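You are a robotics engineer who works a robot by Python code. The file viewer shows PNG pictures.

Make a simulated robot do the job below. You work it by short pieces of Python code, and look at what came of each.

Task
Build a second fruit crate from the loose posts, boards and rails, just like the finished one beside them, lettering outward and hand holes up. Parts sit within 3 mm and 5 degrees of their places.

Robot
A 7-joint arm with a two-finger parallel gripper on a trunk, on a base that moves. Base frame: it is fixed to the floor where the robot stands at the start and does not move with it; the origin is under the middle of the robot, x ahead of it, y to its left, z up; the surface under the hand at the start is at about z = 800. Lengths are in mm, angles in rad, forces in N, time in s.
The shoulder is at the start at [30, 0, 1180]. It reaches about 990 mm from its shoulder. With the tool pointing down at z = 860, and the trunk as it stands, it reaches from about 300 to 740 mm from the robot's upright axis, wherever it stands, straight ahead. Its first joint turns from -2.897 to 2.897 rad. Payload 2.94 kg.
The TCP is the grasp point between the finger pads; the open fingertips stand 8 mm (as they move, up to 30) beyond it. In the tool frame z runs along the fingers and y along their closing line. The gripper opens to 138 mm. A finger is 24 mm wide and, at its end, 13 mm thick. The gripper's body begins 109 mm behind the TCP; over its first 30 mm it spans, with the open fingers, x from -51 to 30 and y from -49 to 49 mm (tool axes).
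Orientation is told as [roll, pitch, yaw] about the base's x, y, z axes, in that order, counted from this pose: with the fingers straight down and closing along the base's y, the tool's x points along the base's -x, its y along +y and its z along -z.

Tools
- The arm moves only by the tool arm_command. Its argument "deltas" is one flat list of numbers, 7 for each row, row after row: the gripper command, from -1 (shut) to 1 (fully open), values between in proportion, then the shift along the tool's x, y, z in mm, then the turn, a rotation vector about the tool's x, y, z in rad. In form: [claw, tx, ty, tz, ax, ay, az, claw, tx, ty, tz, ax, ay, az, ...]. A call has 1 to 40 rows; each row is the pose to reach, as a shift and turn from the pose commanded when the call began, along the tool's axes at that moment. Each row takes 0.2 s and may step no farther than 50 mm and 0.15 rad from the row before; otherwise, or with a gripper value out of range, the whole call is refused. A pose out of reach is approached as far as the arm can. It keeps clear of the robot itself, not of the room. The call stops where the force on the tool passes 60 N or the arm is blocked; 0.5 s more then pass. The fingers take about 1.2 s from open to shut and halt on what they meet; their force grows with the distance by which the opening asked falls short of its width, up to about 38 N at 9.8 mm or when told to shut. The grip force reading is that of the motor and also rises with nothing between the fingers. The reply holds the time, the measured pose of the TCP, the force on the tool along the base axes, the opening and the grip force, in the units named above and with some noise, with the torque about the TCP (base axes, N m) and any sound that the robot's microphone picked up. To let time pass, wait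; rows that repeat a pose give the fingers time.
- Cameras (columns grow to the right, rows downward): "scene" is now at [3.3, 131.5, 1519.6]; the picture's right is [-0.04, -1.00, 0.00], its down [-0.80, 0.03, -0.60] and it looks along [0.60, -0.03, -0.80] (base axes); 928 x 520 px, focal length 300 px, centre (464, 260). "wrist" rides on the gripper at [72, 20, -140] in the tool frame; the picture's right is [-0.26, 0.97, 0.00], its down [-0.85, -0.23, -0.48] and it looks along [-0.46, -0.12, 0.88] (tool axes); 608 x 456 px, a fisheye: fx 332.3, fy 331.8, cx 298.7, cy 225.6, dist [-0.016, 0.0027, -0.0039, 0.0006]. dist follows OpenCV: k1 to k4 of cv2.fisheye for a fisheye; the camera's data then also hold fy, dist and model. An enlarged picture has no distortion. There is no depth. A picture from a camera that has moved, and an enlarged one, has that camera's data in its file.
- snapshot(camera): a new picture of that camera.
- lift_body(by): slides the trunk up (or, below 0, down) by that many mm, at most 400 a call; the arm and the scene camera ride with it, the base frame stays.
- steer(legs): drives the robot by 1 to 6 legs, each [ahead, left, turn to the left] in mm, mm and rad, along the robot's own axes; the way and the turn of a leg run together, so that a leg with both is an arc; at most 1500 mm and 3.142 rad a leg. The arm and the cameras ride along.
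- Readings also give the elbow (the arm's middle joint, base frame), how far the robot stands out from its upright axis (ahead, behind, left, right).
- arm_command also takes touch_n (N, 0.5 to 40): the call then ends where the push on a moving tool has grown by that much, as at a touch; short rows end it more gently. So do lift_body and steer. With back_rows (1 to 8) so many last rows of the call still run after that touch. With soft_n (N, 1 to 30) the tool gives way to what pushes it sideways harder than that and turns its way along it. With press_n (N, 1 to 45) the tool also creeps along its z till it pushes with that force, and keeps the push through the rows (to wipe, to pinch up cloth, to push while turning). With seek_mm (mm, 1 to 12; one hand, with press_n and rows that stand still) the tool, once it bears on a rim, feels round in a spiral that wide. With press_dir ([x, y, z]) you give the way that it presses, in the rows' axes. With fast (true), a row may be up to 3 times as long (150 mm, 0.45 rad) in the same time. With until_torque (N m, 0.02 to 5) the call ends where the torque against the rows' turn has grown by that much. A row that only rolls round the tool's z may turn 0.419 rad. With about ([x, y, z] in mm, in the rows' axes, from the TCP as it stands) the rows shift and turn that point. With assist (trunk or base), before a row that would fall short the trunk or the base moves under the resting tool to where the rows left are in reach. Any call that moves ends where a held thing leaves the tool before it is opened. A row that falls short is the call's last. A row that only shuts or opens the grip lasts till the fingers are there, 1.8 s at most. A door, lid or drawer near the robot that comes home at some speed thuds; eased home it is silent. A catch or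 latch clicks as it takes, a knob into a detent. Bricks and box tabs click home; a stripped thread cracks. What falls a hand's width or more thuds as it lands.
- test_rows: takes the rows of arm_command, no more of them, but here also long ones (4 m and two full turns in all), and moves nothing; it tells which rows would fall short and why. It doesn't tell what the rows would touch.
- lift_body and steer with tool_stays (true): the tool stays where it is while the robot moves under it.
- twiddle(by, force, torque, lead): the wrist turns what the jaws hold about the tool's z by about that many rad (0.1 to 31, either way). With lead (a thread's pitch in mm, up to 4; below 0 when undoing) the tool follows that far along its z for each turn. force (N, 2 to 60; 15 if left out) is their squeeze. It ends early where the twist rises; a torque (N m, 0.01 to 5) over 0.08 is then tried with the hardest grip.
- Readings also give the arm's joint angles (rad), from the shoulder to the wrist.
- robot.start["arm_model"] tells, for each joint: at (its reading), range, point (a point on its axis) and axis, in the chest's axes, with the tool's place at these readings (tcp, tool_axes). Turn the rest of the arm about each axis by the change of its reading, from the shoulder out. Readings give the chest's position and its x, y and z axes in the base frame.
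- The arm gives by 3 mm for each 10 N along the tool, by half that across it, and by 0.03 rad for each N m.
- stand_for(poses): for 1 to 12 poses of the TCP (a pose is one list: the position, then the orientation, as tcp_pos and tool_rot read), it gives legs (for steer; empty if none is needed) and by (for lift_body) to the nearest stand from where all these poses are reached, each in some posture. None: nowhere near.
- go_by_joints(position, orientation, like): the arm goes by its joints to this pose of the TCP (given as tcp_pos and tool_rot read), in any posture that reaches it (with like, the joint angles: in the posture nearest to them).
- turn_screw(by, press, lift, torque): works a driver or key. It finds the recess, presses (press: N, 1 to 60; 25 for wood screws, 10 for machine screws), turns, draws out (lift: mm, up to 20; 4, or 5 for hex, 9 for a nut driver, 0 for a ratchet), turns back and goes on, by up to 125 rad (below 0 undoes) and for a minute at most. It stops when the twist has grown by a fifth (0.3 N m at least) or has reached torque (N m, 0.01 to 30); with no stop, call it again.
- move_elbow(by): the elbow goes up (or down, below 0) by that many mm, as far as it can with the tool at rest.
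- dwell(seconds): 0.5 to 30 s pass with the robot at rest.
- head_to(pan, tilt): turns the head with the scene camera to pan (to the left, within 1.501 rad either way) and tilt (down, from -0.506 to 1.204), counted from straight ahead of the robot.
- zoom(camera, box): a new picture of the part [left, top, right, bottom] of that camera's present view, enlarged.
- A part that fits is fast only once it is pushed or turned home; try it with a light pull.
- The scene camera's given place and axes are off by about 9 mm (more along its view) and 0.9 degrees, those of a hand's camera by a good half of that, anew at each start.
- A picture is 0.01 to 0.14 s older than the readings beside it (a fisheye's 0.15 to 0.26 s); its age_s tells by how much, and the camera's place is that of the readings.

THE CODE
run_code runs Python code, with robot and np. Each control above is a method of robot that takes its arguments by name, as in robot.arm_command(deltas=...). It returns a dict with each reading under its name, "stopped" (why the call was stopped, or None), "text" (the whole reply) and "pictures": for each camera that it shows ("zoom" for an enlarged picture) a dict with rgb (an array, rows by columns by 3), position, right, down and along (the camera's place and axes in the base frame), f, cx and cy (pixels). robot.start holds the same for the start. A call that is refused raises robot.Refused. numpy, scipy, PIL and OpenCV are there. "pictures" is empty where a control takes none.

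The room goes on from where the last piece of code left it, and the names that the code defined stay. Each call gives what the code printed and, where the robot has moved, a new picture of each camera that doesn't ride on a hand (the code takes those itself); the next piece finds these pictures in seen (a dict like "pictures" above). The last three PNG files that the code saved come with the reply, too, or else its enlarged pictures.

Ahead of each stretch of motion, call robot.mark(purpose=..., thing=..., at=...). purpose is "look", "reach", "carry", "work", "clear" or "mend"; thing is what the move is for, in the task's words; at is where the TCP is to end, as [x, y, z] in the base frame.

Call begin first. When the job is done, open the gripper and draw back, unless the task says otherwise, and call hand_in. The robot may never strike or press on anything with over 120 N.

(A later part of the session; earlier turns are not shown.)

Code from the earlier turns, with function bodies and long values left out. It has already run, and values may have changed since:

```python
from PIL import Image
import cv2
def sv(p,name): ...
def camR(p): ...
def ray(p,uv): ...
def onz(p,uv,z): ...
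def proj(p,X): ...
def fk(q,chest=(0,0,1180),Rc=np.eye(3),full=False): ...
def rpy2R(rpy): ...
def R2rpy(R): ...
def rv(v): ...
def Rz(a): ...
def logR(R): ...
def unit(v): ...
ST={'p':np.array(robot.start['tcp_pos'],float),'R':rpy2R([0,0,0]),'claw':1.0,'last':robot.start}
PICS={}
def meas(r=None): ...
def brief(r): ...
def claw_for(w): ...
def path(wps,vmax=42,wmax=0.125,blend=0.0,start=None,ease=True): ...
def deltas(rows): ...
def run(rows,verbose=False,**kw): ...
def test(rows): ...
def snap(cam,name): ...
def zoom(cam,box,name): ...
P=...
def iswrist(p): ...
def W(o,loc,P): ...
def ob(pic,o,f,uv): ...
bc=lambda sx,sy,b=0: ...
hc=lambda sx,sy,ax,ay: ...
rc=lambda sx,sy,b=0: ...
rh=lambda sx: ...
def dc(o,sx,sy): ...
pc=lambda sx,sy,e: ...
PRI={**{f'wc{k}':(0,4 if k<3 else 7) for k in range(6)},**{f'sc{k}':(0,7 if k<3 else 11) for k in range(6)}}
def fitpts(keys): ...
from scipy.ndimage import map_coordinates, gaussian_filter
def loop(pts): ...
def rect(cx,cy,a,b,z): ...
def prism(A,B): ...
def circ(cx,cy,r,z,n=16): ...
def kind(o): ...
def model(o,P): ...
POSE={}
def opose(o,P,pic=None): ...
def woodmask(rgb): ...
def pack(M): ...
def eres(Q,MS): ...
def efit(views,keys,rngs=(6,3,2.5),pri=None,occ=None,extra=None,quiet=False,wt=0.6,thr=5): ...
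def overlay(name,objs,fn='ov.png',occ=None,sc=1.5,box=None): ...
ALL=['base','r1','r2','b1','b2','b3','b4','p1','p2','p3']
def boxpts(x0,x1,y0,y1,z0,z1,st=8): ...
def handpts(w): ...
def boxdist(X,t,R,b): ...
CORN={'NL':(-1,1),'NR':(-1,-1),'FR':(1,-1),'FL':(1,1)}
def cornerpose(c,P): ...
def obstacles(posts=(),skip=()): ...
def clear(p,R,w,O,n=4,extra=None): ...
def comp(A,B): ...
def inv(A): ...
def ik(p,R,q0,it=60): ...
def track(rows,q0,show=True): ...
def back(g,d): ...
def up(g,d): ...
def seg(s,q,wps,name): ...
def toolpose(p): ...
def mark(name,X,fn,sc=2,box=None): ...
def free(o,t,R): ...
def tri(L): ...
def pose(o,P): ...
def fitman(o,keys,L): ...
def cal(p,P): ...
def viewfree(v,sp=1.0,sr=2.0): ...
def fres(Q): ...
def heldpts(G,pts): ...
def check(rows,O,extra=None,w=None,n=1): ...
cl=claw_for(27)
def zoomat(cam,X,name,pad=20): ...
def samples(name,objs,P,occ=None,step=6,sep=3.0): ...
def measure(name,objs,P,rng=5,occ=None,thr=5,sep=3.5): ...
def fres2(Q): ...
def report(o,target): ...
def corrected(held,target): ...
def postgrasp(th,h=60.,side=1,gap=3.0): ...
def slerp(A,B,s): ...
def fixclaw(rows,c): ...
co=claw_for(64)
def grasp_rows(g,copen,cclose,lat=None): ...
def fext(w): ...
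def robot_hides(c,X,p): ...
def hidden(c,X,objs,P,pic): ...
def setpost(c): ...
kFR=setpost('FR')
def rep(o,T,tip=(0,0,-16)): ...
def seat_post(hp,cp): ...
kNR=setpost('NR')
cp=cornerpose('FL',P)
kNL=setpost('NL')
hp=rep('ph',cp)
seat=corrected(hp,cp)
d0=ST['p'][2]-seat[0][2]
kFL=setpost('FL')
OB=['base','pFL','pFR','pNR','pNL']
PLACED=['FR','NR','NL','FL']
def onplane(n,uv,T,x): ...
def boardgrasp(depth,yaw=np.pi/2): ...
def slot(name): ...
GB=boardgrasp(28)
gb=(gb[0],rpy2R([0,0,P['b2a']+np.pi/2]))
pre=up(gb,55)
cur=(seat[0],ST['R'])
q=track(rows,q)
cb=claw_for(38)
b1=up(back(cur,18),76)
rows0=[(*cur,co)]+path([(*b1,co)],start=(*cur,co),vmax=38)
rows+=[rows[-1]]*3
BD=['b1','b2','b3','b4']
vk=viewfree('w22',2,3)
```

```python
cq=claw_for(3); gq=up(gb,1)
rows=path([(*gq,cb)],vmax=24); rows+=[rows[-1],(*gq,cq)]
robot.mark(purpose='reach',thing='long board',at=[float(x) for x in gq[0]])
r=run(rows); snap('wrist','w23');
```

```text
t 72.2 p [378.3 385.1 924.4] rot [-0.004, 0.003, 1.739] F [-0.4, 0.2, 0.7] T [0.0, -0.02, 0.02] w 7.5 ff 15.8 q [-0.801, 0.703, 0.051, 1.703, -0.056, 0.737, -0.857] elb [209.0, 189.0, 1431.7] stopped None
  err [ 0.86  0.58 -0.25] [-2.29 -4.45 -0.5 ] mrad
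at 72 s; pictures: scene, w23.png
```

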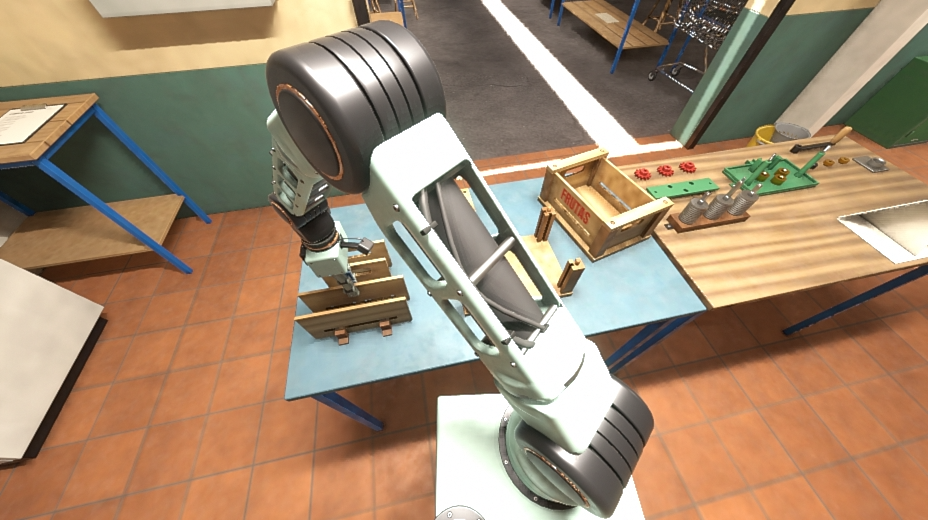

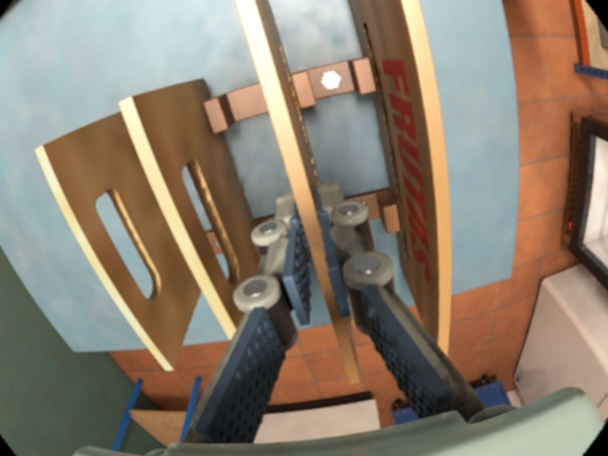

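```python
def boardpts(o):
    b=P['LL' if kind(o)=='long' else 'EL']/2; return boxpts(-4,4,-b,b,-120,0,6)
Gq=comp(inv(pose('b2',P)),gq); T=slot('far'); pl=comp(T,Gq); hov=up(pl,120+21)
zc=hov[0][2]+16
rows=path([(gq[0]+[0,0,70],gq[1],cq),((385,355,zc-5),gq[1],cq),((480,170,zc+4),pl[1],cq),((hov[0][0]-6,hov[0][1]+12,zc),pl[1],cq),(*hov,cq)],blend=1.2,vmax=40); rows+=[rows[-1]]*3
print(len(rows)); m=check(rows,obstacles(PLACED,skip=['b2']),heldpts(Gq,boardpts('b2'))); track(rows,ST['last']['joint angles']); tr=test(rows)
print(np.array([r_[0] for r_ in rows]))
```

```text
20
0:15.1h/table 1:29.2f/b1 2:53.5f/b3 3:52.9h/b3 4:58.6h/b3 5:62.6h/b3 6:56.8h/b3 7:52.5h/b3 8:50.7h/b3 9:51.5h/b3 10:52.6h/FLpin 11:42.0h/FLpin 12:32.2h/FLpin 13:24.4h/FLpin 14:19.9h/FLpin 15:9.9h/FLpin 16:5.6h/FLpin 17:5.6h/FLpin 18:5.6h/FLpin 19:5.6h/FLpin
 maxerr 0.0 end q [-0.07  0.54 -0.11  1.49  0.06  1.12 -1.79] elbow [ 241.12   10.9  1471.91] margin [2.07 1.37 2.45 0.85 2.8  0.87 1.21]
every row is in reach
[[ 377.44  384.52  934.08]
 [ 377.45  384.49  962.38]
 [ 378.27  381.3  1000.57]
 [ 380.91  370.99 1037.61]
 [ 384.61  358.26 1072.68]
 [ 396.21  333.24 1088.94]
 [ 413.73  299.05 1091.12]
 [ 431.46  264.52 1092.8 ]
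 [ 449.19  230.   1094.47]
 [ 466.92  195.48 1096.14]
 [ 484.72  160.98 1096.97]
 [ 502.63  126.53 1096.32]
 [ 520.56   92.09 1095.46]
 [ 538.49   57.65 1094.61]
 [ 556.12   23.76 1092.59]
 [ 566.86    2.84 1082.68]
 [ 569.94   -3.23 1077.39]
 [ 569.94   -3.23 1077.39]
 [ 569.94   -3.23 1077.39]
 [ 569.94   -3.23 1077.39]]
at 72 s; pictures: scene
```

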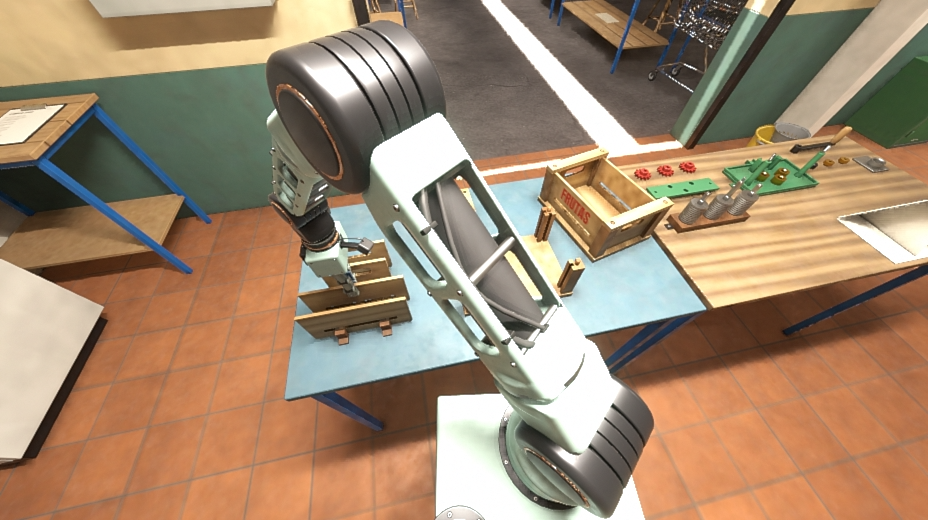

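```python
robot.mark(purpose='carry',thing='long board',at=[float(x) for x in pl[0]])
r=run(rows)
snap('wrist','w24')
def top(c,z=120): t,R=cornerpose(c,P); return t+[0,0,z]
box=np.array([[x,y,z] for x in(-30,30) for y in(-30,30) for z in(-20,40)])
zoomat('wrist',top('FR')+box,'w24_a',10); zoomat('wrist',top('FL')+box,'w24_b',10); zoom('wrist',[130,0,560,400],'w24_c')
zoom('scene',[435,140,585,260],'s24_a')
for n in('w24_a','w24_b'): sv(PICS[n],n+'.png')
sv(PICS['s24_a'],'s24_a.png')
```

```text
t 76.4 p [ 568.5   -2.1 1076.7] rot [0.003, -0.002, 1.738] F [-0.9, 0.7, -1.0] T [0.01, -0.03, -0.03] w 7.5 ff 15.4 q [-0.079, 0.532, -0.119, 1.504, 0.068, 1.112, -1.792] elb [242.0, 15.0, 1470.0] stopped None
  err [-1.44  1.13 -0.69] [ 1.8   1.36 -0.26] mrad
at 76 s; pictures: scene, w24_a.png, w24_b.png, s24_a.png
```

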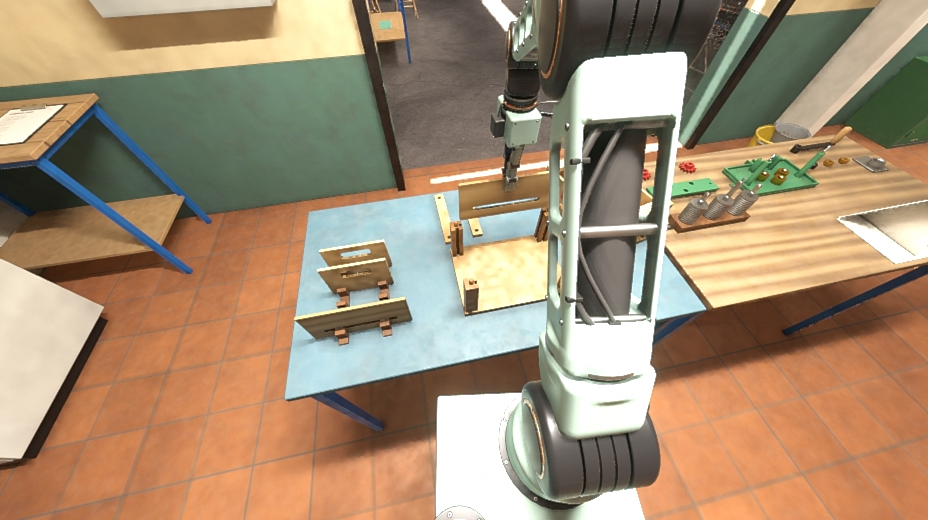

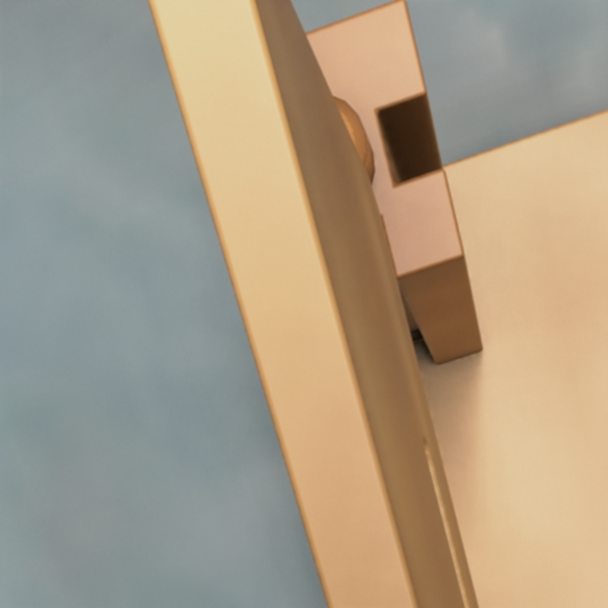

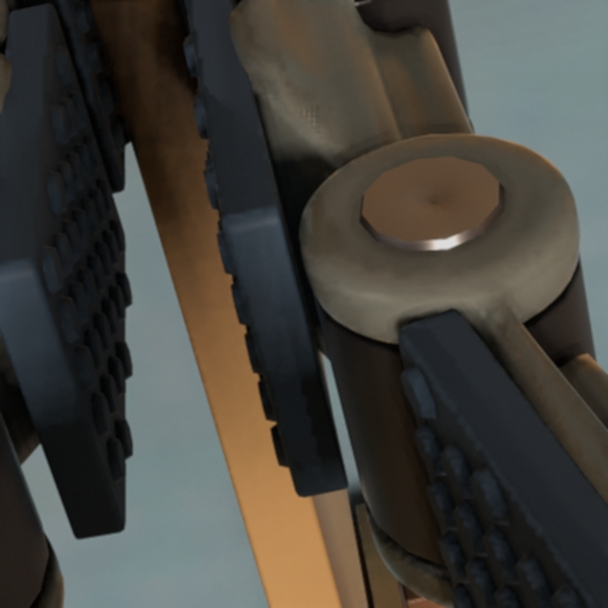

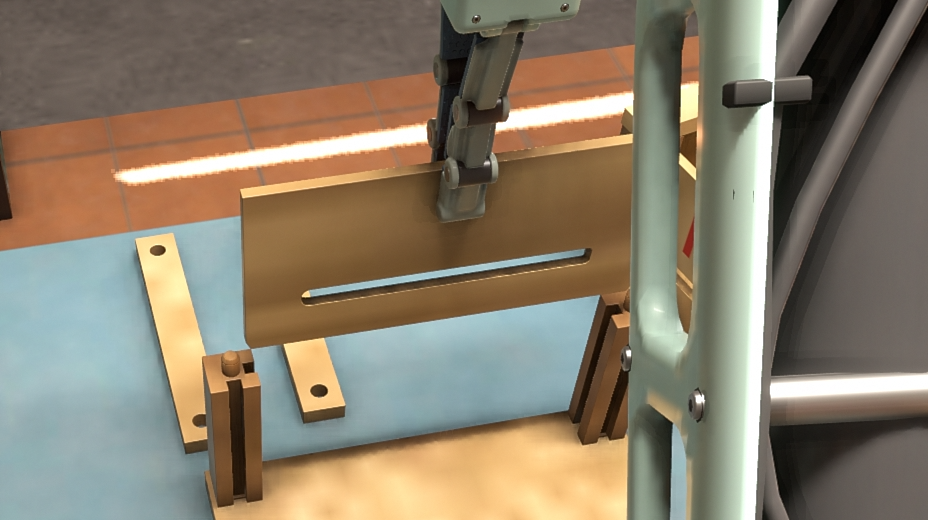

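```python
_model=model
P.update(CH=5.,CL=2.5,CT=1.3)
def model(o,P):
    k=kind(o)
    if k in('long','end'):
        a,b,H,c=P['BT']/2,P['LL' if k=='long' else 'EL']/2,P['BH'],P['CH']; a2,b2=a-P['CT'],b-P['CL']
        E=loop(rect(0,0,a,b,0))+list(zip(rect(0,0,a,b,0),rect(0,0,a,b,-H+c)))+prism(rect(0,0,a,b,-H+c),rect(0,0,a2,b2,-H))
        return np.array(E,float),np.array([(-a,a,-b,b,-H+c,0),(-a2,a2,-b2,b2,-H,0),(-(a+a2)/2,(a+a2)/2,-(b+b2)/2,(b+b2)/2,-H+c/2,0)],float)
    return _model(o,P)
zoom('scene',[445,195,485,240],'s24_b')
im=PICS['w15_boards']['rgb']; a=cv2.resize(im[290:380,70:190],None,fx=5,fy=5,interpolation=cv2.INTER_CUBIC); b=cv2.resize(im[455:545,160:280],None,fx=5,fy=5,interpolation=cv2.INTER_CUBIC)
Image.fromarray(np.clip(np.hstack([a,b])*1.5,0,255).astype(np.uint8)).save('o1.png')
PICS['w15_boards']['view']='w15'; overlay('w15_boards',['b1','b2'],'o2.png',sc=3,box=(60,250,400,560))
```

```text
at 76 s; pictures: s24_b.png, o1.png, o2.png
```

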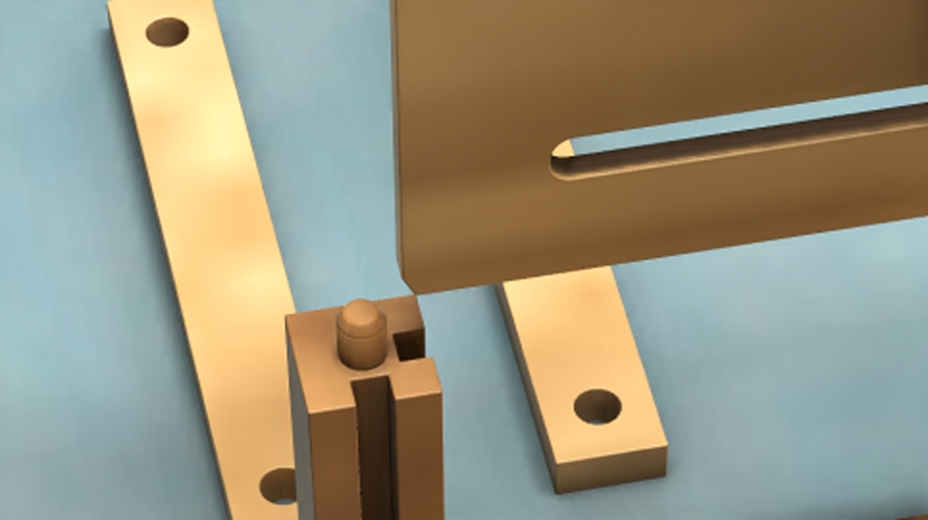

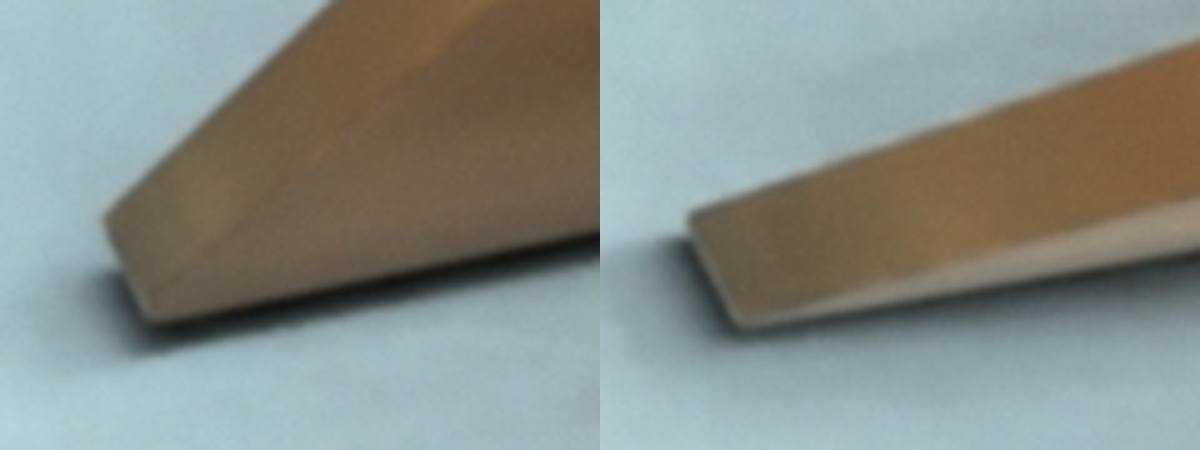

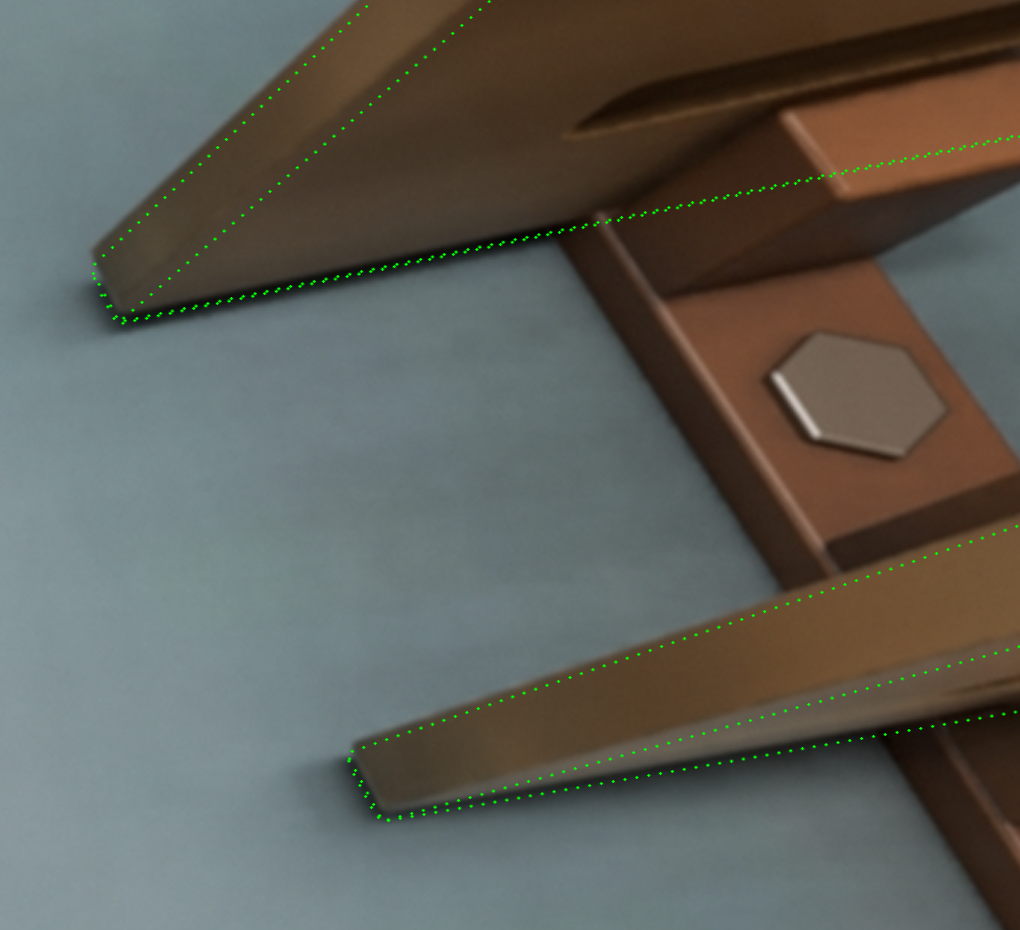

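```python
P.update(CT=0.0,CH=4.,CL=4.)
def model(o,P):
    if kind(o) in('long','end'):
        Q=dict(P); Q['CH']=P['CH']; return _model(o,Q)
    return _model(o,P)
PO=['pFL','pFR','pNR','pNL']
for c in CORN: setpost(c)
kb=free('b2',*comp(toolpose(PICS['w24']),inv(Gq)))
vk=viewfree('w24',2,3)+viewfree('s24',1,1.5)
OB=['base','b2','r1','r2']+PO
pk=lambda o:[f'{o}f{k}' for k in(0,1,5)]
for o in PO:
    for k in(0,1): PRI[f'{o}f{k}']=(0,0.25)
    PRI[f'{o}f5']=(0,12)
V={'w24_a':['base','b2','pFR'],'w24_c':['base','b2','pFR','pNR','pNL','r2'],'s24_a':['base','b2','pFL','pFR','r1','r2'],'s24_b':['b2','pFL','r1','r2']}
efit(V,kb+vk,rngs=(12,6),occ=OB,thr=3,quiet=True)
efit(V,kb+vk+pk('pFL')+pk('pFR')+['CH'],rngs=(3,2.5),occ=OB,thr=3)
def repb(o,T,posts):
    h=report(o,T); b=P['LL' if kind(o)=='long' else 'EL']/2
    for s in(1,-1):
        X=h[0]+h[1]@[0,s*b,-P['BH']]; pp=min([opose(q,P) for q in posts],key=lambda p:np.linalg.norm(p[0][:2]-X[:2]))
        print(' corner',s,'vs slot',T[1].T@(X-T[0])-[0,s*b,0],' post off',T[1].T@(pp[0]+pp[1]@[0,0,120]-T[0])-[0,s*(b+9),0])
    return h
hb=repb('b2',T,PO)
overlay('w24_a',OB,'o1.png',sc=1.2);overlay('w24_c',OB,'o2.png');overlay('s24_b',OB,'o3.png',sc=1.2)
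```

```text
b2f0=-0.63±0.19 b2f1=-2.10±0.25 b2f2=0.63±0.24 b2f3=8.38±2.22 b2f4=1.27±0.84 b2f5=-4.31±1.03 w24v0=2.04±0.26 w24v1=0.22±0.27 w24v2=-2.44±0.25 w24v3=-0.92±0.58 w24v4=-5.53±0.70 w24v5=-1.02±0.66 s24v0=-0.94±0.28 s24v1=1.97±0.38 s24v2=-0.66±0.48 s24v3=1.65±0.42 s24v4=0.88±0.34 s24v5=0.76±0.57
b2f0=0.32±0.31 b2f1=-3.01±0.27 b2f2=-0.21±0.33 b2f3=18.18±2.80 b2f4=6.26±1.21 b2f5=-1.57±1.32 w24v0=0.48±0.42 w24v1=0.36±0.41 w24v2=-1.32±0.33 w24v3=0.86±0.84 w24v4=-1.38±0.99 w24v5=-0.17±0.97 s24v0=0.09±0.59 s24v1=0.89±0.60 s24v2=-0.41±0.55 s24v3=0.64±0.63 s24v4=-0.10±0.61 s24v5=0.40±0.64 pFLf0=-0.27±0.16 pFLf1=0.27±0.11 pFLf5=3.64±3.00 pFRf0=0.30±0.12 pFRf1=-0.54±0.19 pFRf5=7.56±3.35 CH=4.26±0.64
w24_a/b2:300,0.35 w24_a/base:31,0.38 w24_a/pFR:181,0.83 w24_c/b2:137,0.37 w24_c/base:76,0.15 w24_c/pFR:31,0.26 w24_c/pNL:82,0.37 w24_c/pNR:92,0.43 w24_c/r2:28,0.53 s24_a/b2:97,1.70 s24_a/base:36,0.52 s24_a/pFL:103,0.22 s24_a/r1:59,0.14 s24_a/r2:53,0.07 s24_b/b2:132,1.35 s24_b/pFL:206,0.33 s24_b/r1:145,0.24 s24_b/r2:123,0.26
b2 offset in target frame [ -0.33  -1.73 139.71] rot mrad [19.01  4.68 -1.85] | base axes [ -0.03  -1.76 139.71]
 corner 1 vs slot [-0.65  0.53 22.43]  post off [ 0.27 -0.13  0.34]
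 corner -1 vs slot [-1.12  0.57 17.71]  post off [0.54 0.16 0.34]
at 76 s; pictures: o1.png, o2.png, o3.png
```

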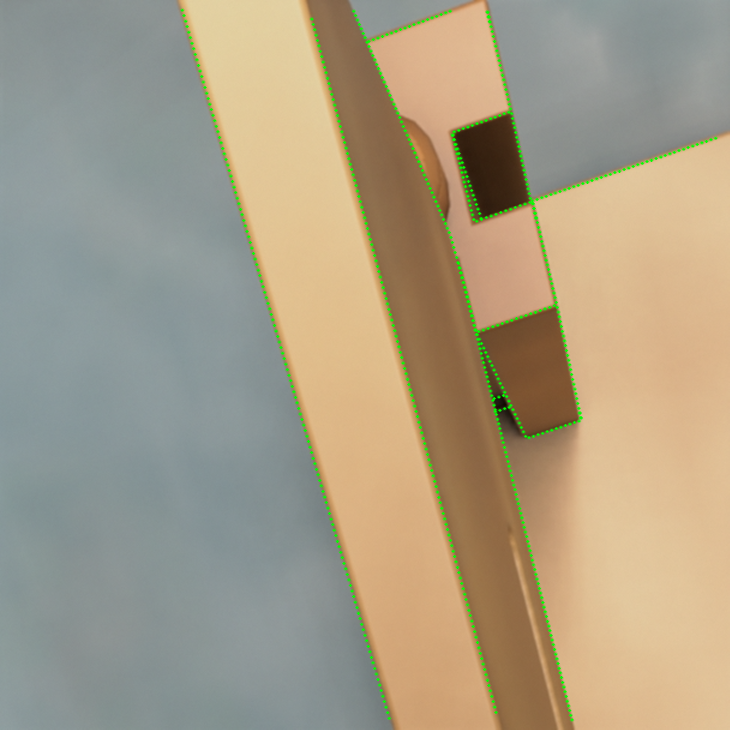

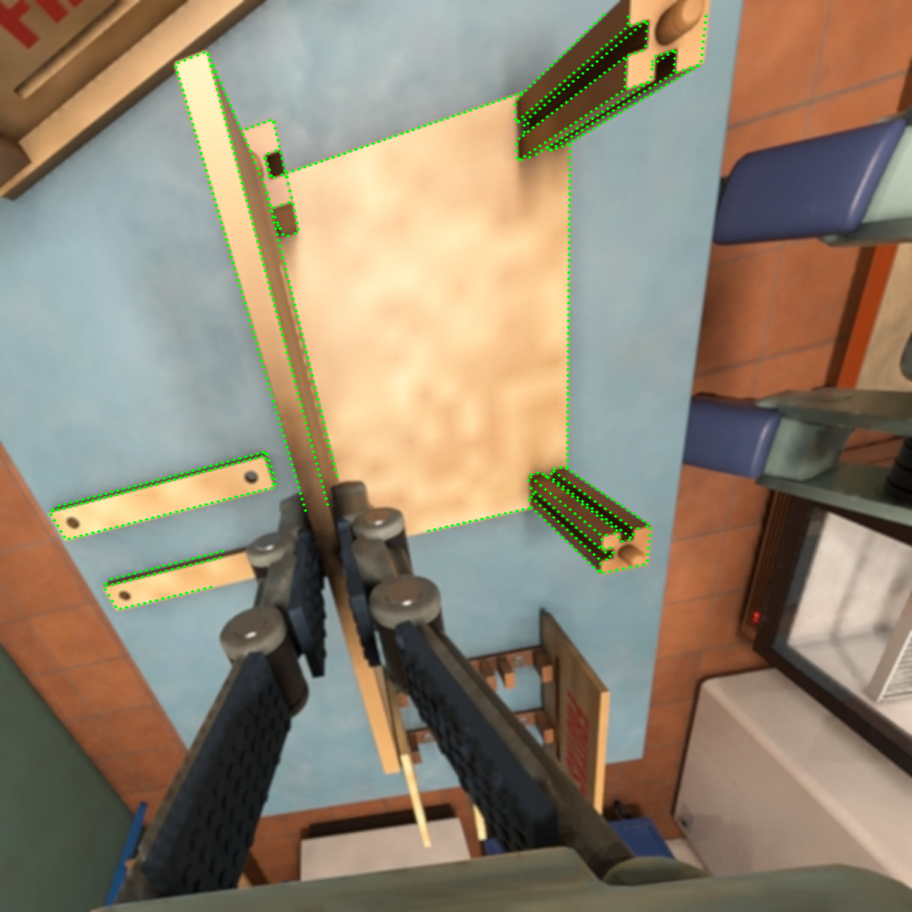

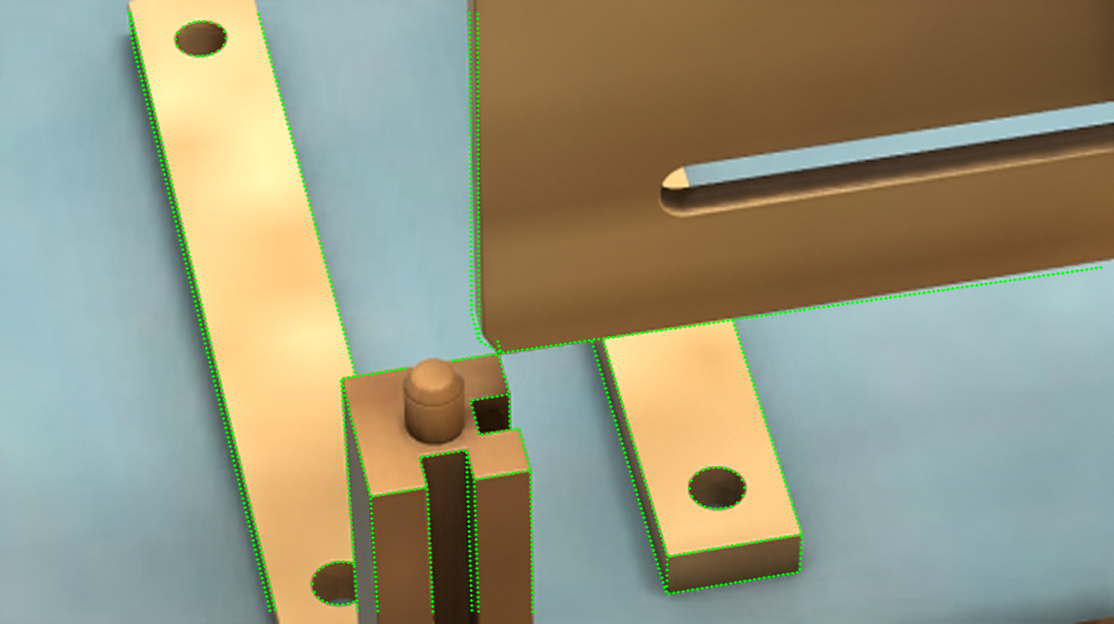

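```python
kb=free('b2',*comp(toolpose(PICS['w24']),inv(Gq))); P['CH']=4.
vk=viewfree('w24',2,3)+viewfree('s24',1,1.5)
for c in CORN: setpost(c)
V0={n:[o for o in V[n] if o!='b2'] for n in V}
efit(V0,vk+pk('pFL')+pk('pFR')+pk('pNL')+pk('pNR'),rngs=(8,4,2.5),occ=OB,thr=3)
fitman('b2',kb,[('s24_b',(-3.9,124,-116),(403,278)),('s24_b',(-3.9,120,-120),(416,295)),('s24_a',(-3.9,124,0),(243,196)),('s24_a',(3.9,124,0),(240,189)),('w24_c',(3.9,-124,0),(117,42)),('w24_c',(-3.9,-124,0),(137,34)),('w24_c',(3.9,124,0),(256,516))])
efit(V,kb+vk+pk('pFL')+pk('pFR')+['CH'],rngs=(3,2.5),occ=OB,thr=3)
hb=repb('b2',T,PO)
overlay('w24_a',OB,'o1.png',sc=1.2);overlay('s24_a',OB,'o2.png');overlay('s24_b',OB,'o3.png',sc=1.2)
```

```text
w24v0=-0.16±0.42 w24v1=-0.79±0.45 w24v2=-0.09±0.30 w24v3=0.85±0.95 w24v4=0.91±1.01 w24v5=1.73±1.04 s24v0=-0.53±0.63 s24v1=0.83±0.62 s24v2=-0.21±0.56 s24v3=0.62±0.64 s24v4=0.57±0.65 s24v5=-0.12±0.65 pFLf0=-0.30±0.16 pFLf1=0.19±0.11 pFLf5=3.38±2.98 pFRf0=0.12±0.13 pFRf1=-0.18±0.20 pFRf5=5.35±3.88 pNLf0=0.06±0.23 pNLf1=-0.06±0.23 pNLf5=0.25±11.21 pNRf0=-0.16±0.21 pNRf1=-0.00±0.19 pNRf5=3.72±9.43
w24_a/base:29,0.16 w24_a/pFR:144,0.42 w24_c/base:75,0.11 w24_c/pFR:27,0.41 w24_c/pNL:85,0.27 w24_c/pNR:88,0.28 w24_c/r2:29,0.21 s24_a/base:36,0.45 s24_a/pFL:103,0.23 s24_a/r1:59,0.11 s24_a/r2:53,0.12 s24_b/pFL:204,0.30 s24_b/r1:144,0.26 s24_b/r2:122,0.23
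[  0.18  -2.32  -0.08   5.87 -17.    -1.83] res 3.938015964268459
b2f0=0.83±0.30 b2f1=-2.47±0.25 b2f2=-1.82±0.35 b2f3=8.65±2.85 b2f4=-11.36±1.67 b2f5=-0.72±1.42 w24v0=-0.56±0.39 w24v1=0.18±0.41 w24v2=-0.55±0.29 w24v3=1.84±0.92 w24v4=1.50±0.93 w24v5=1.35±0.92 s24v0=-0.08±0.62 s24v1=1.33±0.61 s24v2=0.25±0.56 s24v3=1.15±0.63 s24v4=-0.01±0.65 s24v5=0.69±0.64 pFLf0=-0.20±0.16 pFLf1=0.22±0.11 pFLf5=2.79±2.99 pFRf0=0.20±0.13 pFRf1=-0.56±0.17 pFRf5=4.88±4.05 CH=5.15±0.63
w24_a/b2:204,0.38 w24_a/base:29,0.28 w24_a/pFR:142,0.46 w24_c/b2:113,0.29 w24_c/base:75,0.11 w24_c/pFR:27,0.33 w24_c/pNL:82,0.34 w24_c/pNR:85,0.27 w24_c/r2:29,0.14 s24_a/b2:97,0.27 s24_a/base:36,0.53 s24_a/pFL:103,0.25 s24_a/r1:59,0.15 s24_a/r2:53,0.13 s24_b/b2:125,0.64 s24_b/pFL:206,0.32 s24_b/r1:145,0.23 s24_b/r2:124,0.23
b2 offset in target frame [  0.19  -1.19 138.11] rot mrad [  9.47 -12.94  -1.01] | base axes [  0.38  -1.14 138.11]
 corner 1 vs slot [ 1.86 -0.06 19.63]  post off [ 0.2  -0.07  0.34]
 corner -1 vs slot [ 1.62 -0.05 17.28]  post off [0.56 0.06 0.34]
at 76 s; pictures: o1.png, o2.png, o3.png
```

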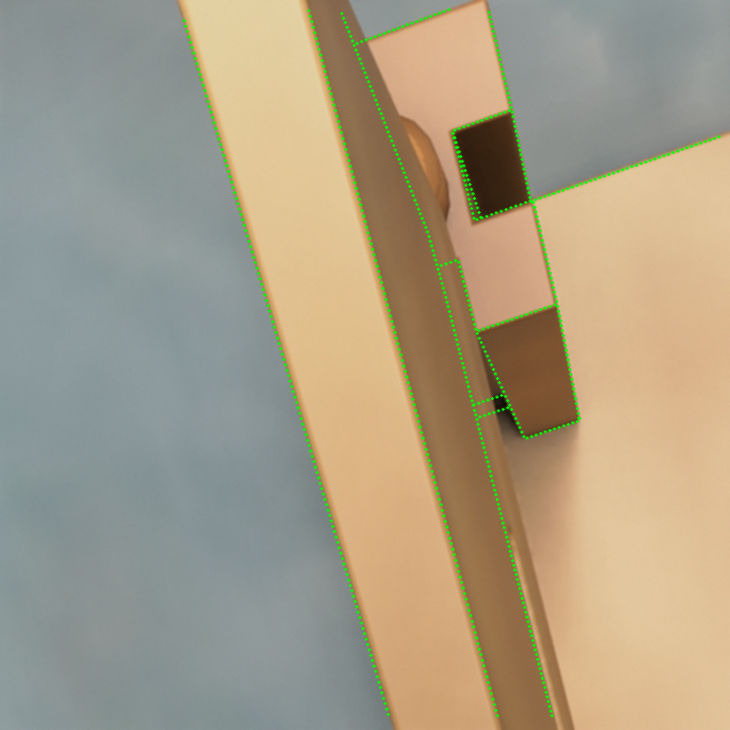

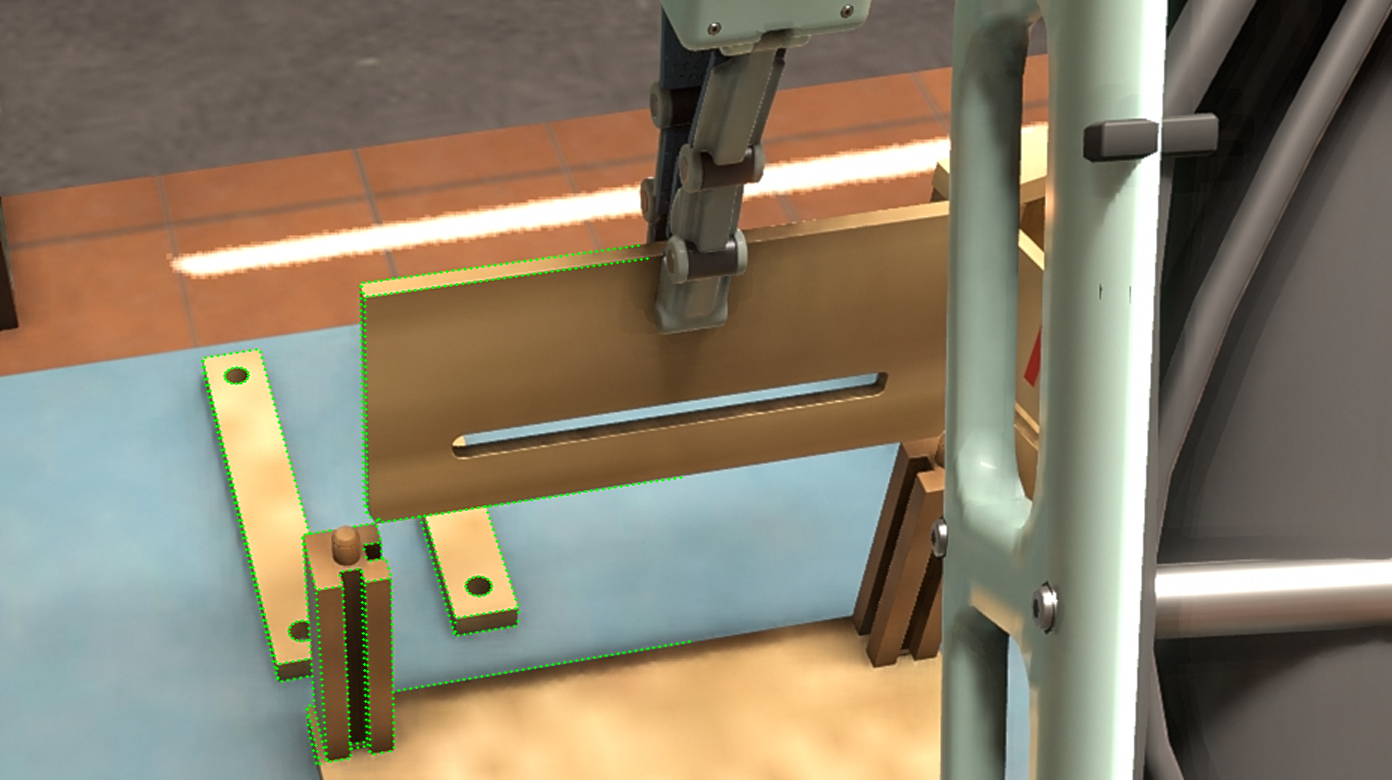

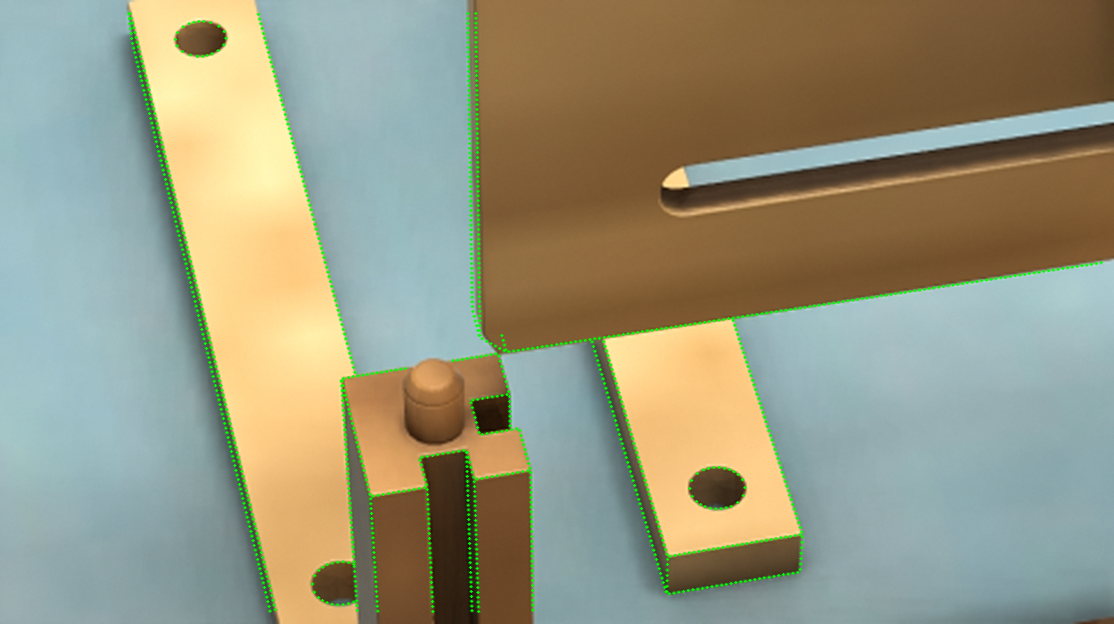

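```python
def snapedge(name,uv,n,r=4):
    p=PICS[name]
    if '_f' not in p: p['_f']=gaussian_filter(p['rgb'].astype(np.float32),(0.6,0.6,0)); p['_w']=woodmask(p['rgb'])
    ts=np.arange(-r-1,r+1.01,0.25); tg=np.array([n[1],-n[0]]); Q=np.array(uv)+ts[:,None,None]*n+np.arange(-3,4)[None,:,None]*tg
    pr=np.array([map_coordinates(p['_f'][...,c],[Q[...,1]-.5,Q[...,0]-.5],order=1,mode='nearest').mean(1) for c in range(3)])
    g=np.linalg.norm(pr[:,6:]-pr[:,:-6],axis=0); j=np.argmax(g); return np.array(uv)+ts[3:-3][j]*n,g[j]
def lineres(Q,o,L):
    out=[]
    for n,A,B,uv in L:
        c=cal(PICS[n],Q); t,R=opose(o,Q,n); a=t+R@A-c['position'];b=t+R@B-c['position']; out.append(unit(np.cross(a,b))@ray(c,uv)*c['f'])
    return np.array(out)
def mklines(o,L,r=4):
    out=[]
    for n,A,B,uvs in L:
        A=np.array(A,float);B=np.array(B,float); c=cal(PICS[n],P); t,R=opose(o,P,n); q=proj(c,[t+R@A,t+R@B]); d=unit(q[1]-q[0])
        for uv in uvs: e,g=snapedge(n,uv,np.array([-d[1],d[0]]),r); out.append((n,A,B,e))
    return out
a=P['BT']/2+0.1;b=124;H=120
LN=mklines('b2',[('w24_a',(-a,-b,-H),(-a,b,-H),[(390,245),(428,395),(472,580)]),('w24_a',(-a,-b,0),(-a,-b,-H),[(300,20),(322,72)]),
 ('w24_a',(a,-b,0),(a,b,0),[(156,20),(240,300),(323,590)]),('w24_a',(-a,-b,0),(-a,b,0),[(262,20),(336,300),(410,590)]),
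 ('w24_c',(a,-b,0),(-a,-b,0),[(127,38)]),('w24_c',(a,b,0),(-a,b,0),[(261,515)]),('w24_c',(a,-b,0),(a,b,0),[(245,470),(252,500)]),
 ('s24_b',(a,b,0),(a,b,-H),[(392,20),(397,200)]),('s24_b',(-a,-b,-H),(-a,b,-H),[(450,289),(700,251),(900,220)]),
 ('s24_a',(a,-b,0),(a,b,0),[(260,186),(400,166),(600,138)]),('s24_a',(-a,-b,-H),(-a,b,-H),[(400,324),(580,298)])])
print([l[3] for l in LN])
efit(V0,kb+vk+pk('pFL')+pk('pFR')+pk('pNL')+pk('pNR'),rngs=(3,2.5),occ=OB,thr=3,extra=lambda Q:lineres(Q,'b2',LN)*1.5)
print(lineres(P,'b2',LN)); hb=repb('b2',T,PO)
overlay('w24_a',OB,'o1.png',sc=1.2);overlay('s24_b',OB,'o3.png',sc=1.2)
```

```text
[array([390., 245.]), array([425.58, 395.61]), array([472., 580.]), array([299.3 ,  20.27]), array([322.23,  71.91]), array([155.28,  20.21]), array([238.56, 300.42]), array([324.2 , 589.65]), array([260.07,  20.52]), array([335.03, 300.26]), array([412.42, 589.36]), array([126.82,  37.53]), array([261.09, 515.49]), array([243.32, 470.49]), array([252., 500.]), array([390.25,  20.03]), array([394.75, 200.03]), array([450.22, 290.48]), array([700.11, 251.74]), array([900.07, 220.49]), array([260.03, 186.25]), array([400.07, 166.5 ]), array([600.03, 138.25]), array([400.3 , 325.98]), array([580., 298.])]
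b2f0=-0.51±0.39 b2f1=-2.26±0.25 b2f2=1.58±0.36 b2f3=8.46±2.25 b2f4=0.47±1.64 b2f5=1.08±1.48 w24v0=1.29±0.55 w24v1=0.75±0.43 w24v2=-2.49±0.36 w24v3=-0.47±1.00 w24v4=-4.01±1.33 w24v5=-1.67±1.28 s24v0=-0.40±0.58 s24v1=0.74±0.60 s24v2=-1.02±0.53 s24v3=0.42±0.62 s24v4=0.33±0.61 s24v5=0.95±0.64 pFLf0=-0.33±0.16 pFLf1=0.18±0.11 pFLf5=3.51±3.02 pFRf0=0.25±0.13 pFRf1=-0.58±0.20 pFRf5=13.70±3.51 pNLf0=-0.15±0.24 pNLf1=0.03±0.23 pNLf5=3.03±11.34 pNRf0=-0.21±0.23 pNRf1=0.08±0.19 pNRf5=5.20±9.62
w24_a/base:31,0.52 w24_a/pFR:145,0.58 w24_c/base:76,0.21 w24_c/pFR:28,0.34 w24_c/pNL:81,0.46 w24_c/pNR:85,0.32 w24_c/r2:28,1.10 s24_a/base:36,0.63 s24_a/pFL:103,0.21 s24_a/r1:59,0.15 s24_a/r2:53,0.05 s24_b/pFL:205,0.29 s24_b/r1:145,0.15 s24_b/r2:124,0.31
[-1.64  0.01 -0.2   0.55  0.04 -1.7  -2.12 -2.34  1.88  2.11  2.42 -0.52  1.28 -0.58 -0.51  0.55 -0.75  0.04  0.78  1.6  -2.33 -1.72 -0.81  0.55  1.17]
b2 offset in target frame [ -1.16  -0.98 141.51] rot mrad [ 9.28 -1.11  0.79] | base axes [ -0.98  -1.16 141.51]
 corner 1 vs slot [-1.13  0.13 23.  ]  post off [ 0.33 -0.03  0.34]
 corner -1 vs slot [-0.93  0.14 20.7 ]  post off [0.58 0.11 0.34]
at 76 s; pictures: o1.png, o3.png
```

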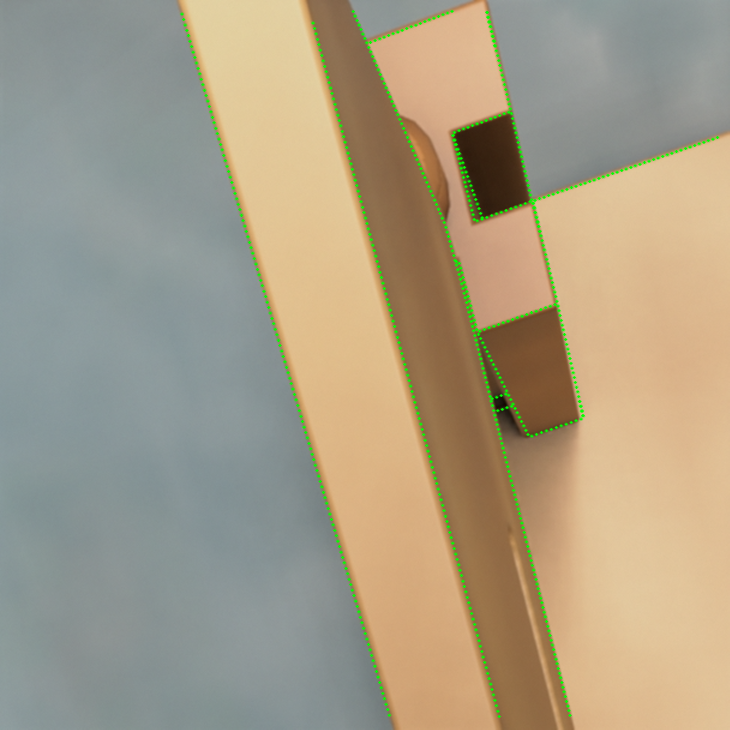

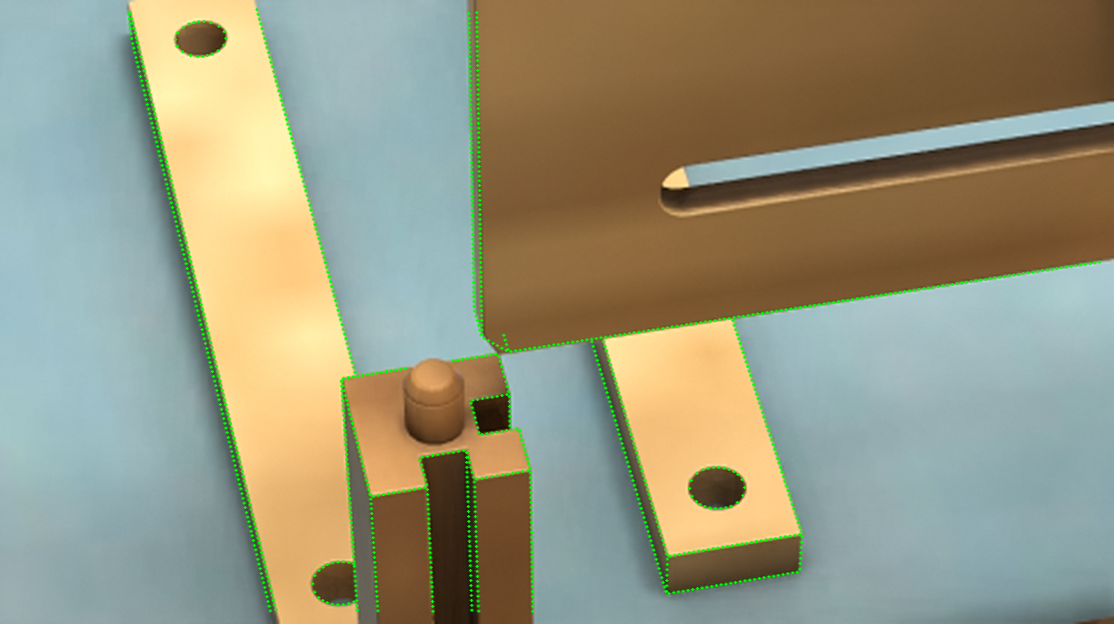

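```python
P['BT']=7.5
LN=[(n,np.array([np.sign(A[0])*3.74,*A[1:]]),np.array([np.sign(B[0])*3.74,*B[1:]]),uv) for n,A,B,uv in LN if not(n=='w24_a' and abs(uv[1]-245)<1)]
efit(V0,kb+vk+pk('pFL')+pk('pFR')+pk('pNL')+pk('pNR'),rngs=(2.5,2.5),occ=OB,thr=3,extra=lambda Q:lineres(Q,'b2',LN)*1.0)
print(lineres(P,'b2',LN)); hb=repb('b2',T,PO); print(toolpose(PICS['w24'])[0]-ST['p'],logR(toolpose(PICS['w24'])[1]@ST['R'].T)*1000)
```

```text
b2f0=-0.07±0.37 b2f1=-1.97±0.31 b2f2=1.50±0.40 b2f3=3.79±3.12 b2f4=3.80±1.62 b2f5=-0.90±1.85 w24v0=0.07±0.47 w24v1=-0.30±0.43 w24v2=-0.94±0.31 w24v3=0.33±0.90 w24v4=-0.55±1.16 w24v5=1.35±1.06 s24v0=-0.45±0.60 s24v1=0.83±0.60 s24v2=-0.55±0.54 s24v3=0.58±0.63 s24v4=0.47±0.62 s24v5=0.19±0.64 pFLf0=-0.30±0.16 pFLf1=0.19±0.11 pFLf5=3.43±2.98 pFRf0=0.18±0.12 pFRf1=-0.41±0.19 pFRf5=7.45±4.25 pNLf0=-0.07±0.23 pNLf1=0.00±0.23 pNLf5=1.51±11.17 pNRf0=-0.23±0.22 pNRf1=0.03±0.19 pNRf5=4.77±9.33
w24_a/base:29,0.36 w24_a/pFR:145,0.82 w24_c/base:75,0.18 w24_c/pFR:27,0.29 w24_c/pNL:82,0.33 w24_c/pNR:88,0.28 w24_c/r2:28,0.16 s24_a/base:36,0.52 s24_a/pFL:103,0.23 s24_a/r1:59,0.14 s24_a/r2:54,0.08 s24_b/pFL:206,0.31 s24_b/r1:145,0.22 s24_b/r2:124,0.25
[-0.73 -1.04  0.32 -0.19 -0.8  -1.24 -1.5   1.22  1.32  1.5  -0.14 -0.47 -0.52 -0.47  0.14 -0.05  0.37  0.88  1.51 -2.22 -1.82 -1.19  0.55  1.  ]
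b2 offset in target frame [ -0.71  -0.69 141.43] rot mrad [ 4.61  2.22 -1.19] | base axes [ -0.59  -0.8  141.43]
 corner 1 vs slot [-0.83 -0.14 22.34]  post off [ 0.3  -0.05  0.34]
 corner -1 vs slot [-1.13 -0.14 21.19]  post off [0.41 0.04 0.34]
[-0.85  1.16 -1.07] [ 1.08 -1.42 -0.3 ]
at 76 s; pictures: none, as the robot has not moved
```

```python
def campose(name,Q):
    c=cal(PICS[name],Q); return c['position'],camR(c)
def attach(o,name,inh): POSE[o]=lambda Q,pic:comp(campose(name,Q),inh)
def slotfrom(name,p1,p2):
    T=slot(name); mid=np.mean([opose(p,P)[0] for p in(p1,p2)],0); return np.array([mid[0],mid[1],T[0][2]]),T[1]
inh=comp(inv(campose('w24_a',P)),hb); T=slotfrom('far','pFL','pFR')
seat=corrected(hb,T); d0=ST['p'][2]-seat[0][2]
rows=[(*up(seat,d),cq) for d in(d0-2,d0-7,d0-12,126,124,124,124,124)]
r=run(rows)
zoomat('wrist',top('FR')+box,'w25_a',10); zoom('wrist',[130,0,560,400],'w25_c'); zoom('scene',[445,195,485,240],'s25_b'); zoom('scene',[520,190,560,235],'s25_c')
vk=viewfree('w25',2,3); attach('b2','w25_a',inh)
efit({'w25_a':['base','pFR'],'w25_c':['base','pFR','pNR','pNL','r2']},vk,rngs=(8,4,2.5),occ=OB,thr=3)
hb=repb('b2',T,PO); print(toolpose(PICS['w25_a'])[0]-ST['p'])
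overlay('w25_a',OB,'o1.png',sc=1.2); sv(PICS['s25_b'],'o2.png'); sv(PICS['s25_c'],'o3.png')
```

```text
t 78.1 p [ 570.5   -1.  1058.6] rot [0.003, -0.002, 1.738] F [-0.6, -0.3, -0.5] T [-0.02, -0.02, 0.01] w 7.5 ff 15.4 q [-0.079, 0.552, -0.113, 1.522, 0.068, 1.073, -1.791] elb [245.2, 15.1, 1469.9] stopped None
  err [-0.38  1.37 -1.37] [ 5.98  4.32 -1.45] mrad
w25v0=-0.11±0.30 w25v1=0.08±0.24 w25v2=-0.14±0.26 w25v3=2.66±0.59 w25v4=-0.47±0.85 w25v5=1.96±0.77
w25_a/base:29,0.19 w25_a/pFR:128,0.39 w25_c/base:79,0.08 w25_c/pFR:31,0.34 w25_c/pNL:94,0.33 w25_c/pNR:98,0.24 w25_c/r2:29,0.18
b2 offset in target frame [  0.43   0.31 124.7 ] rot mrad [ 3.65  4.02 -0.94] | base axes [  0.37   0.38 124.7 ]
 corner 1 vs slot [0.07 0.75 5.49]  post off [-0.06 -0.04  0.34]
 corner -1 vs slot [-0.17  0.75  4.59]  post off [0.06 0.04 0.34]
[-0.69  1.15  0.32]
at 78 s; pictures: scene, o1.png, o2.png, o3.png
```

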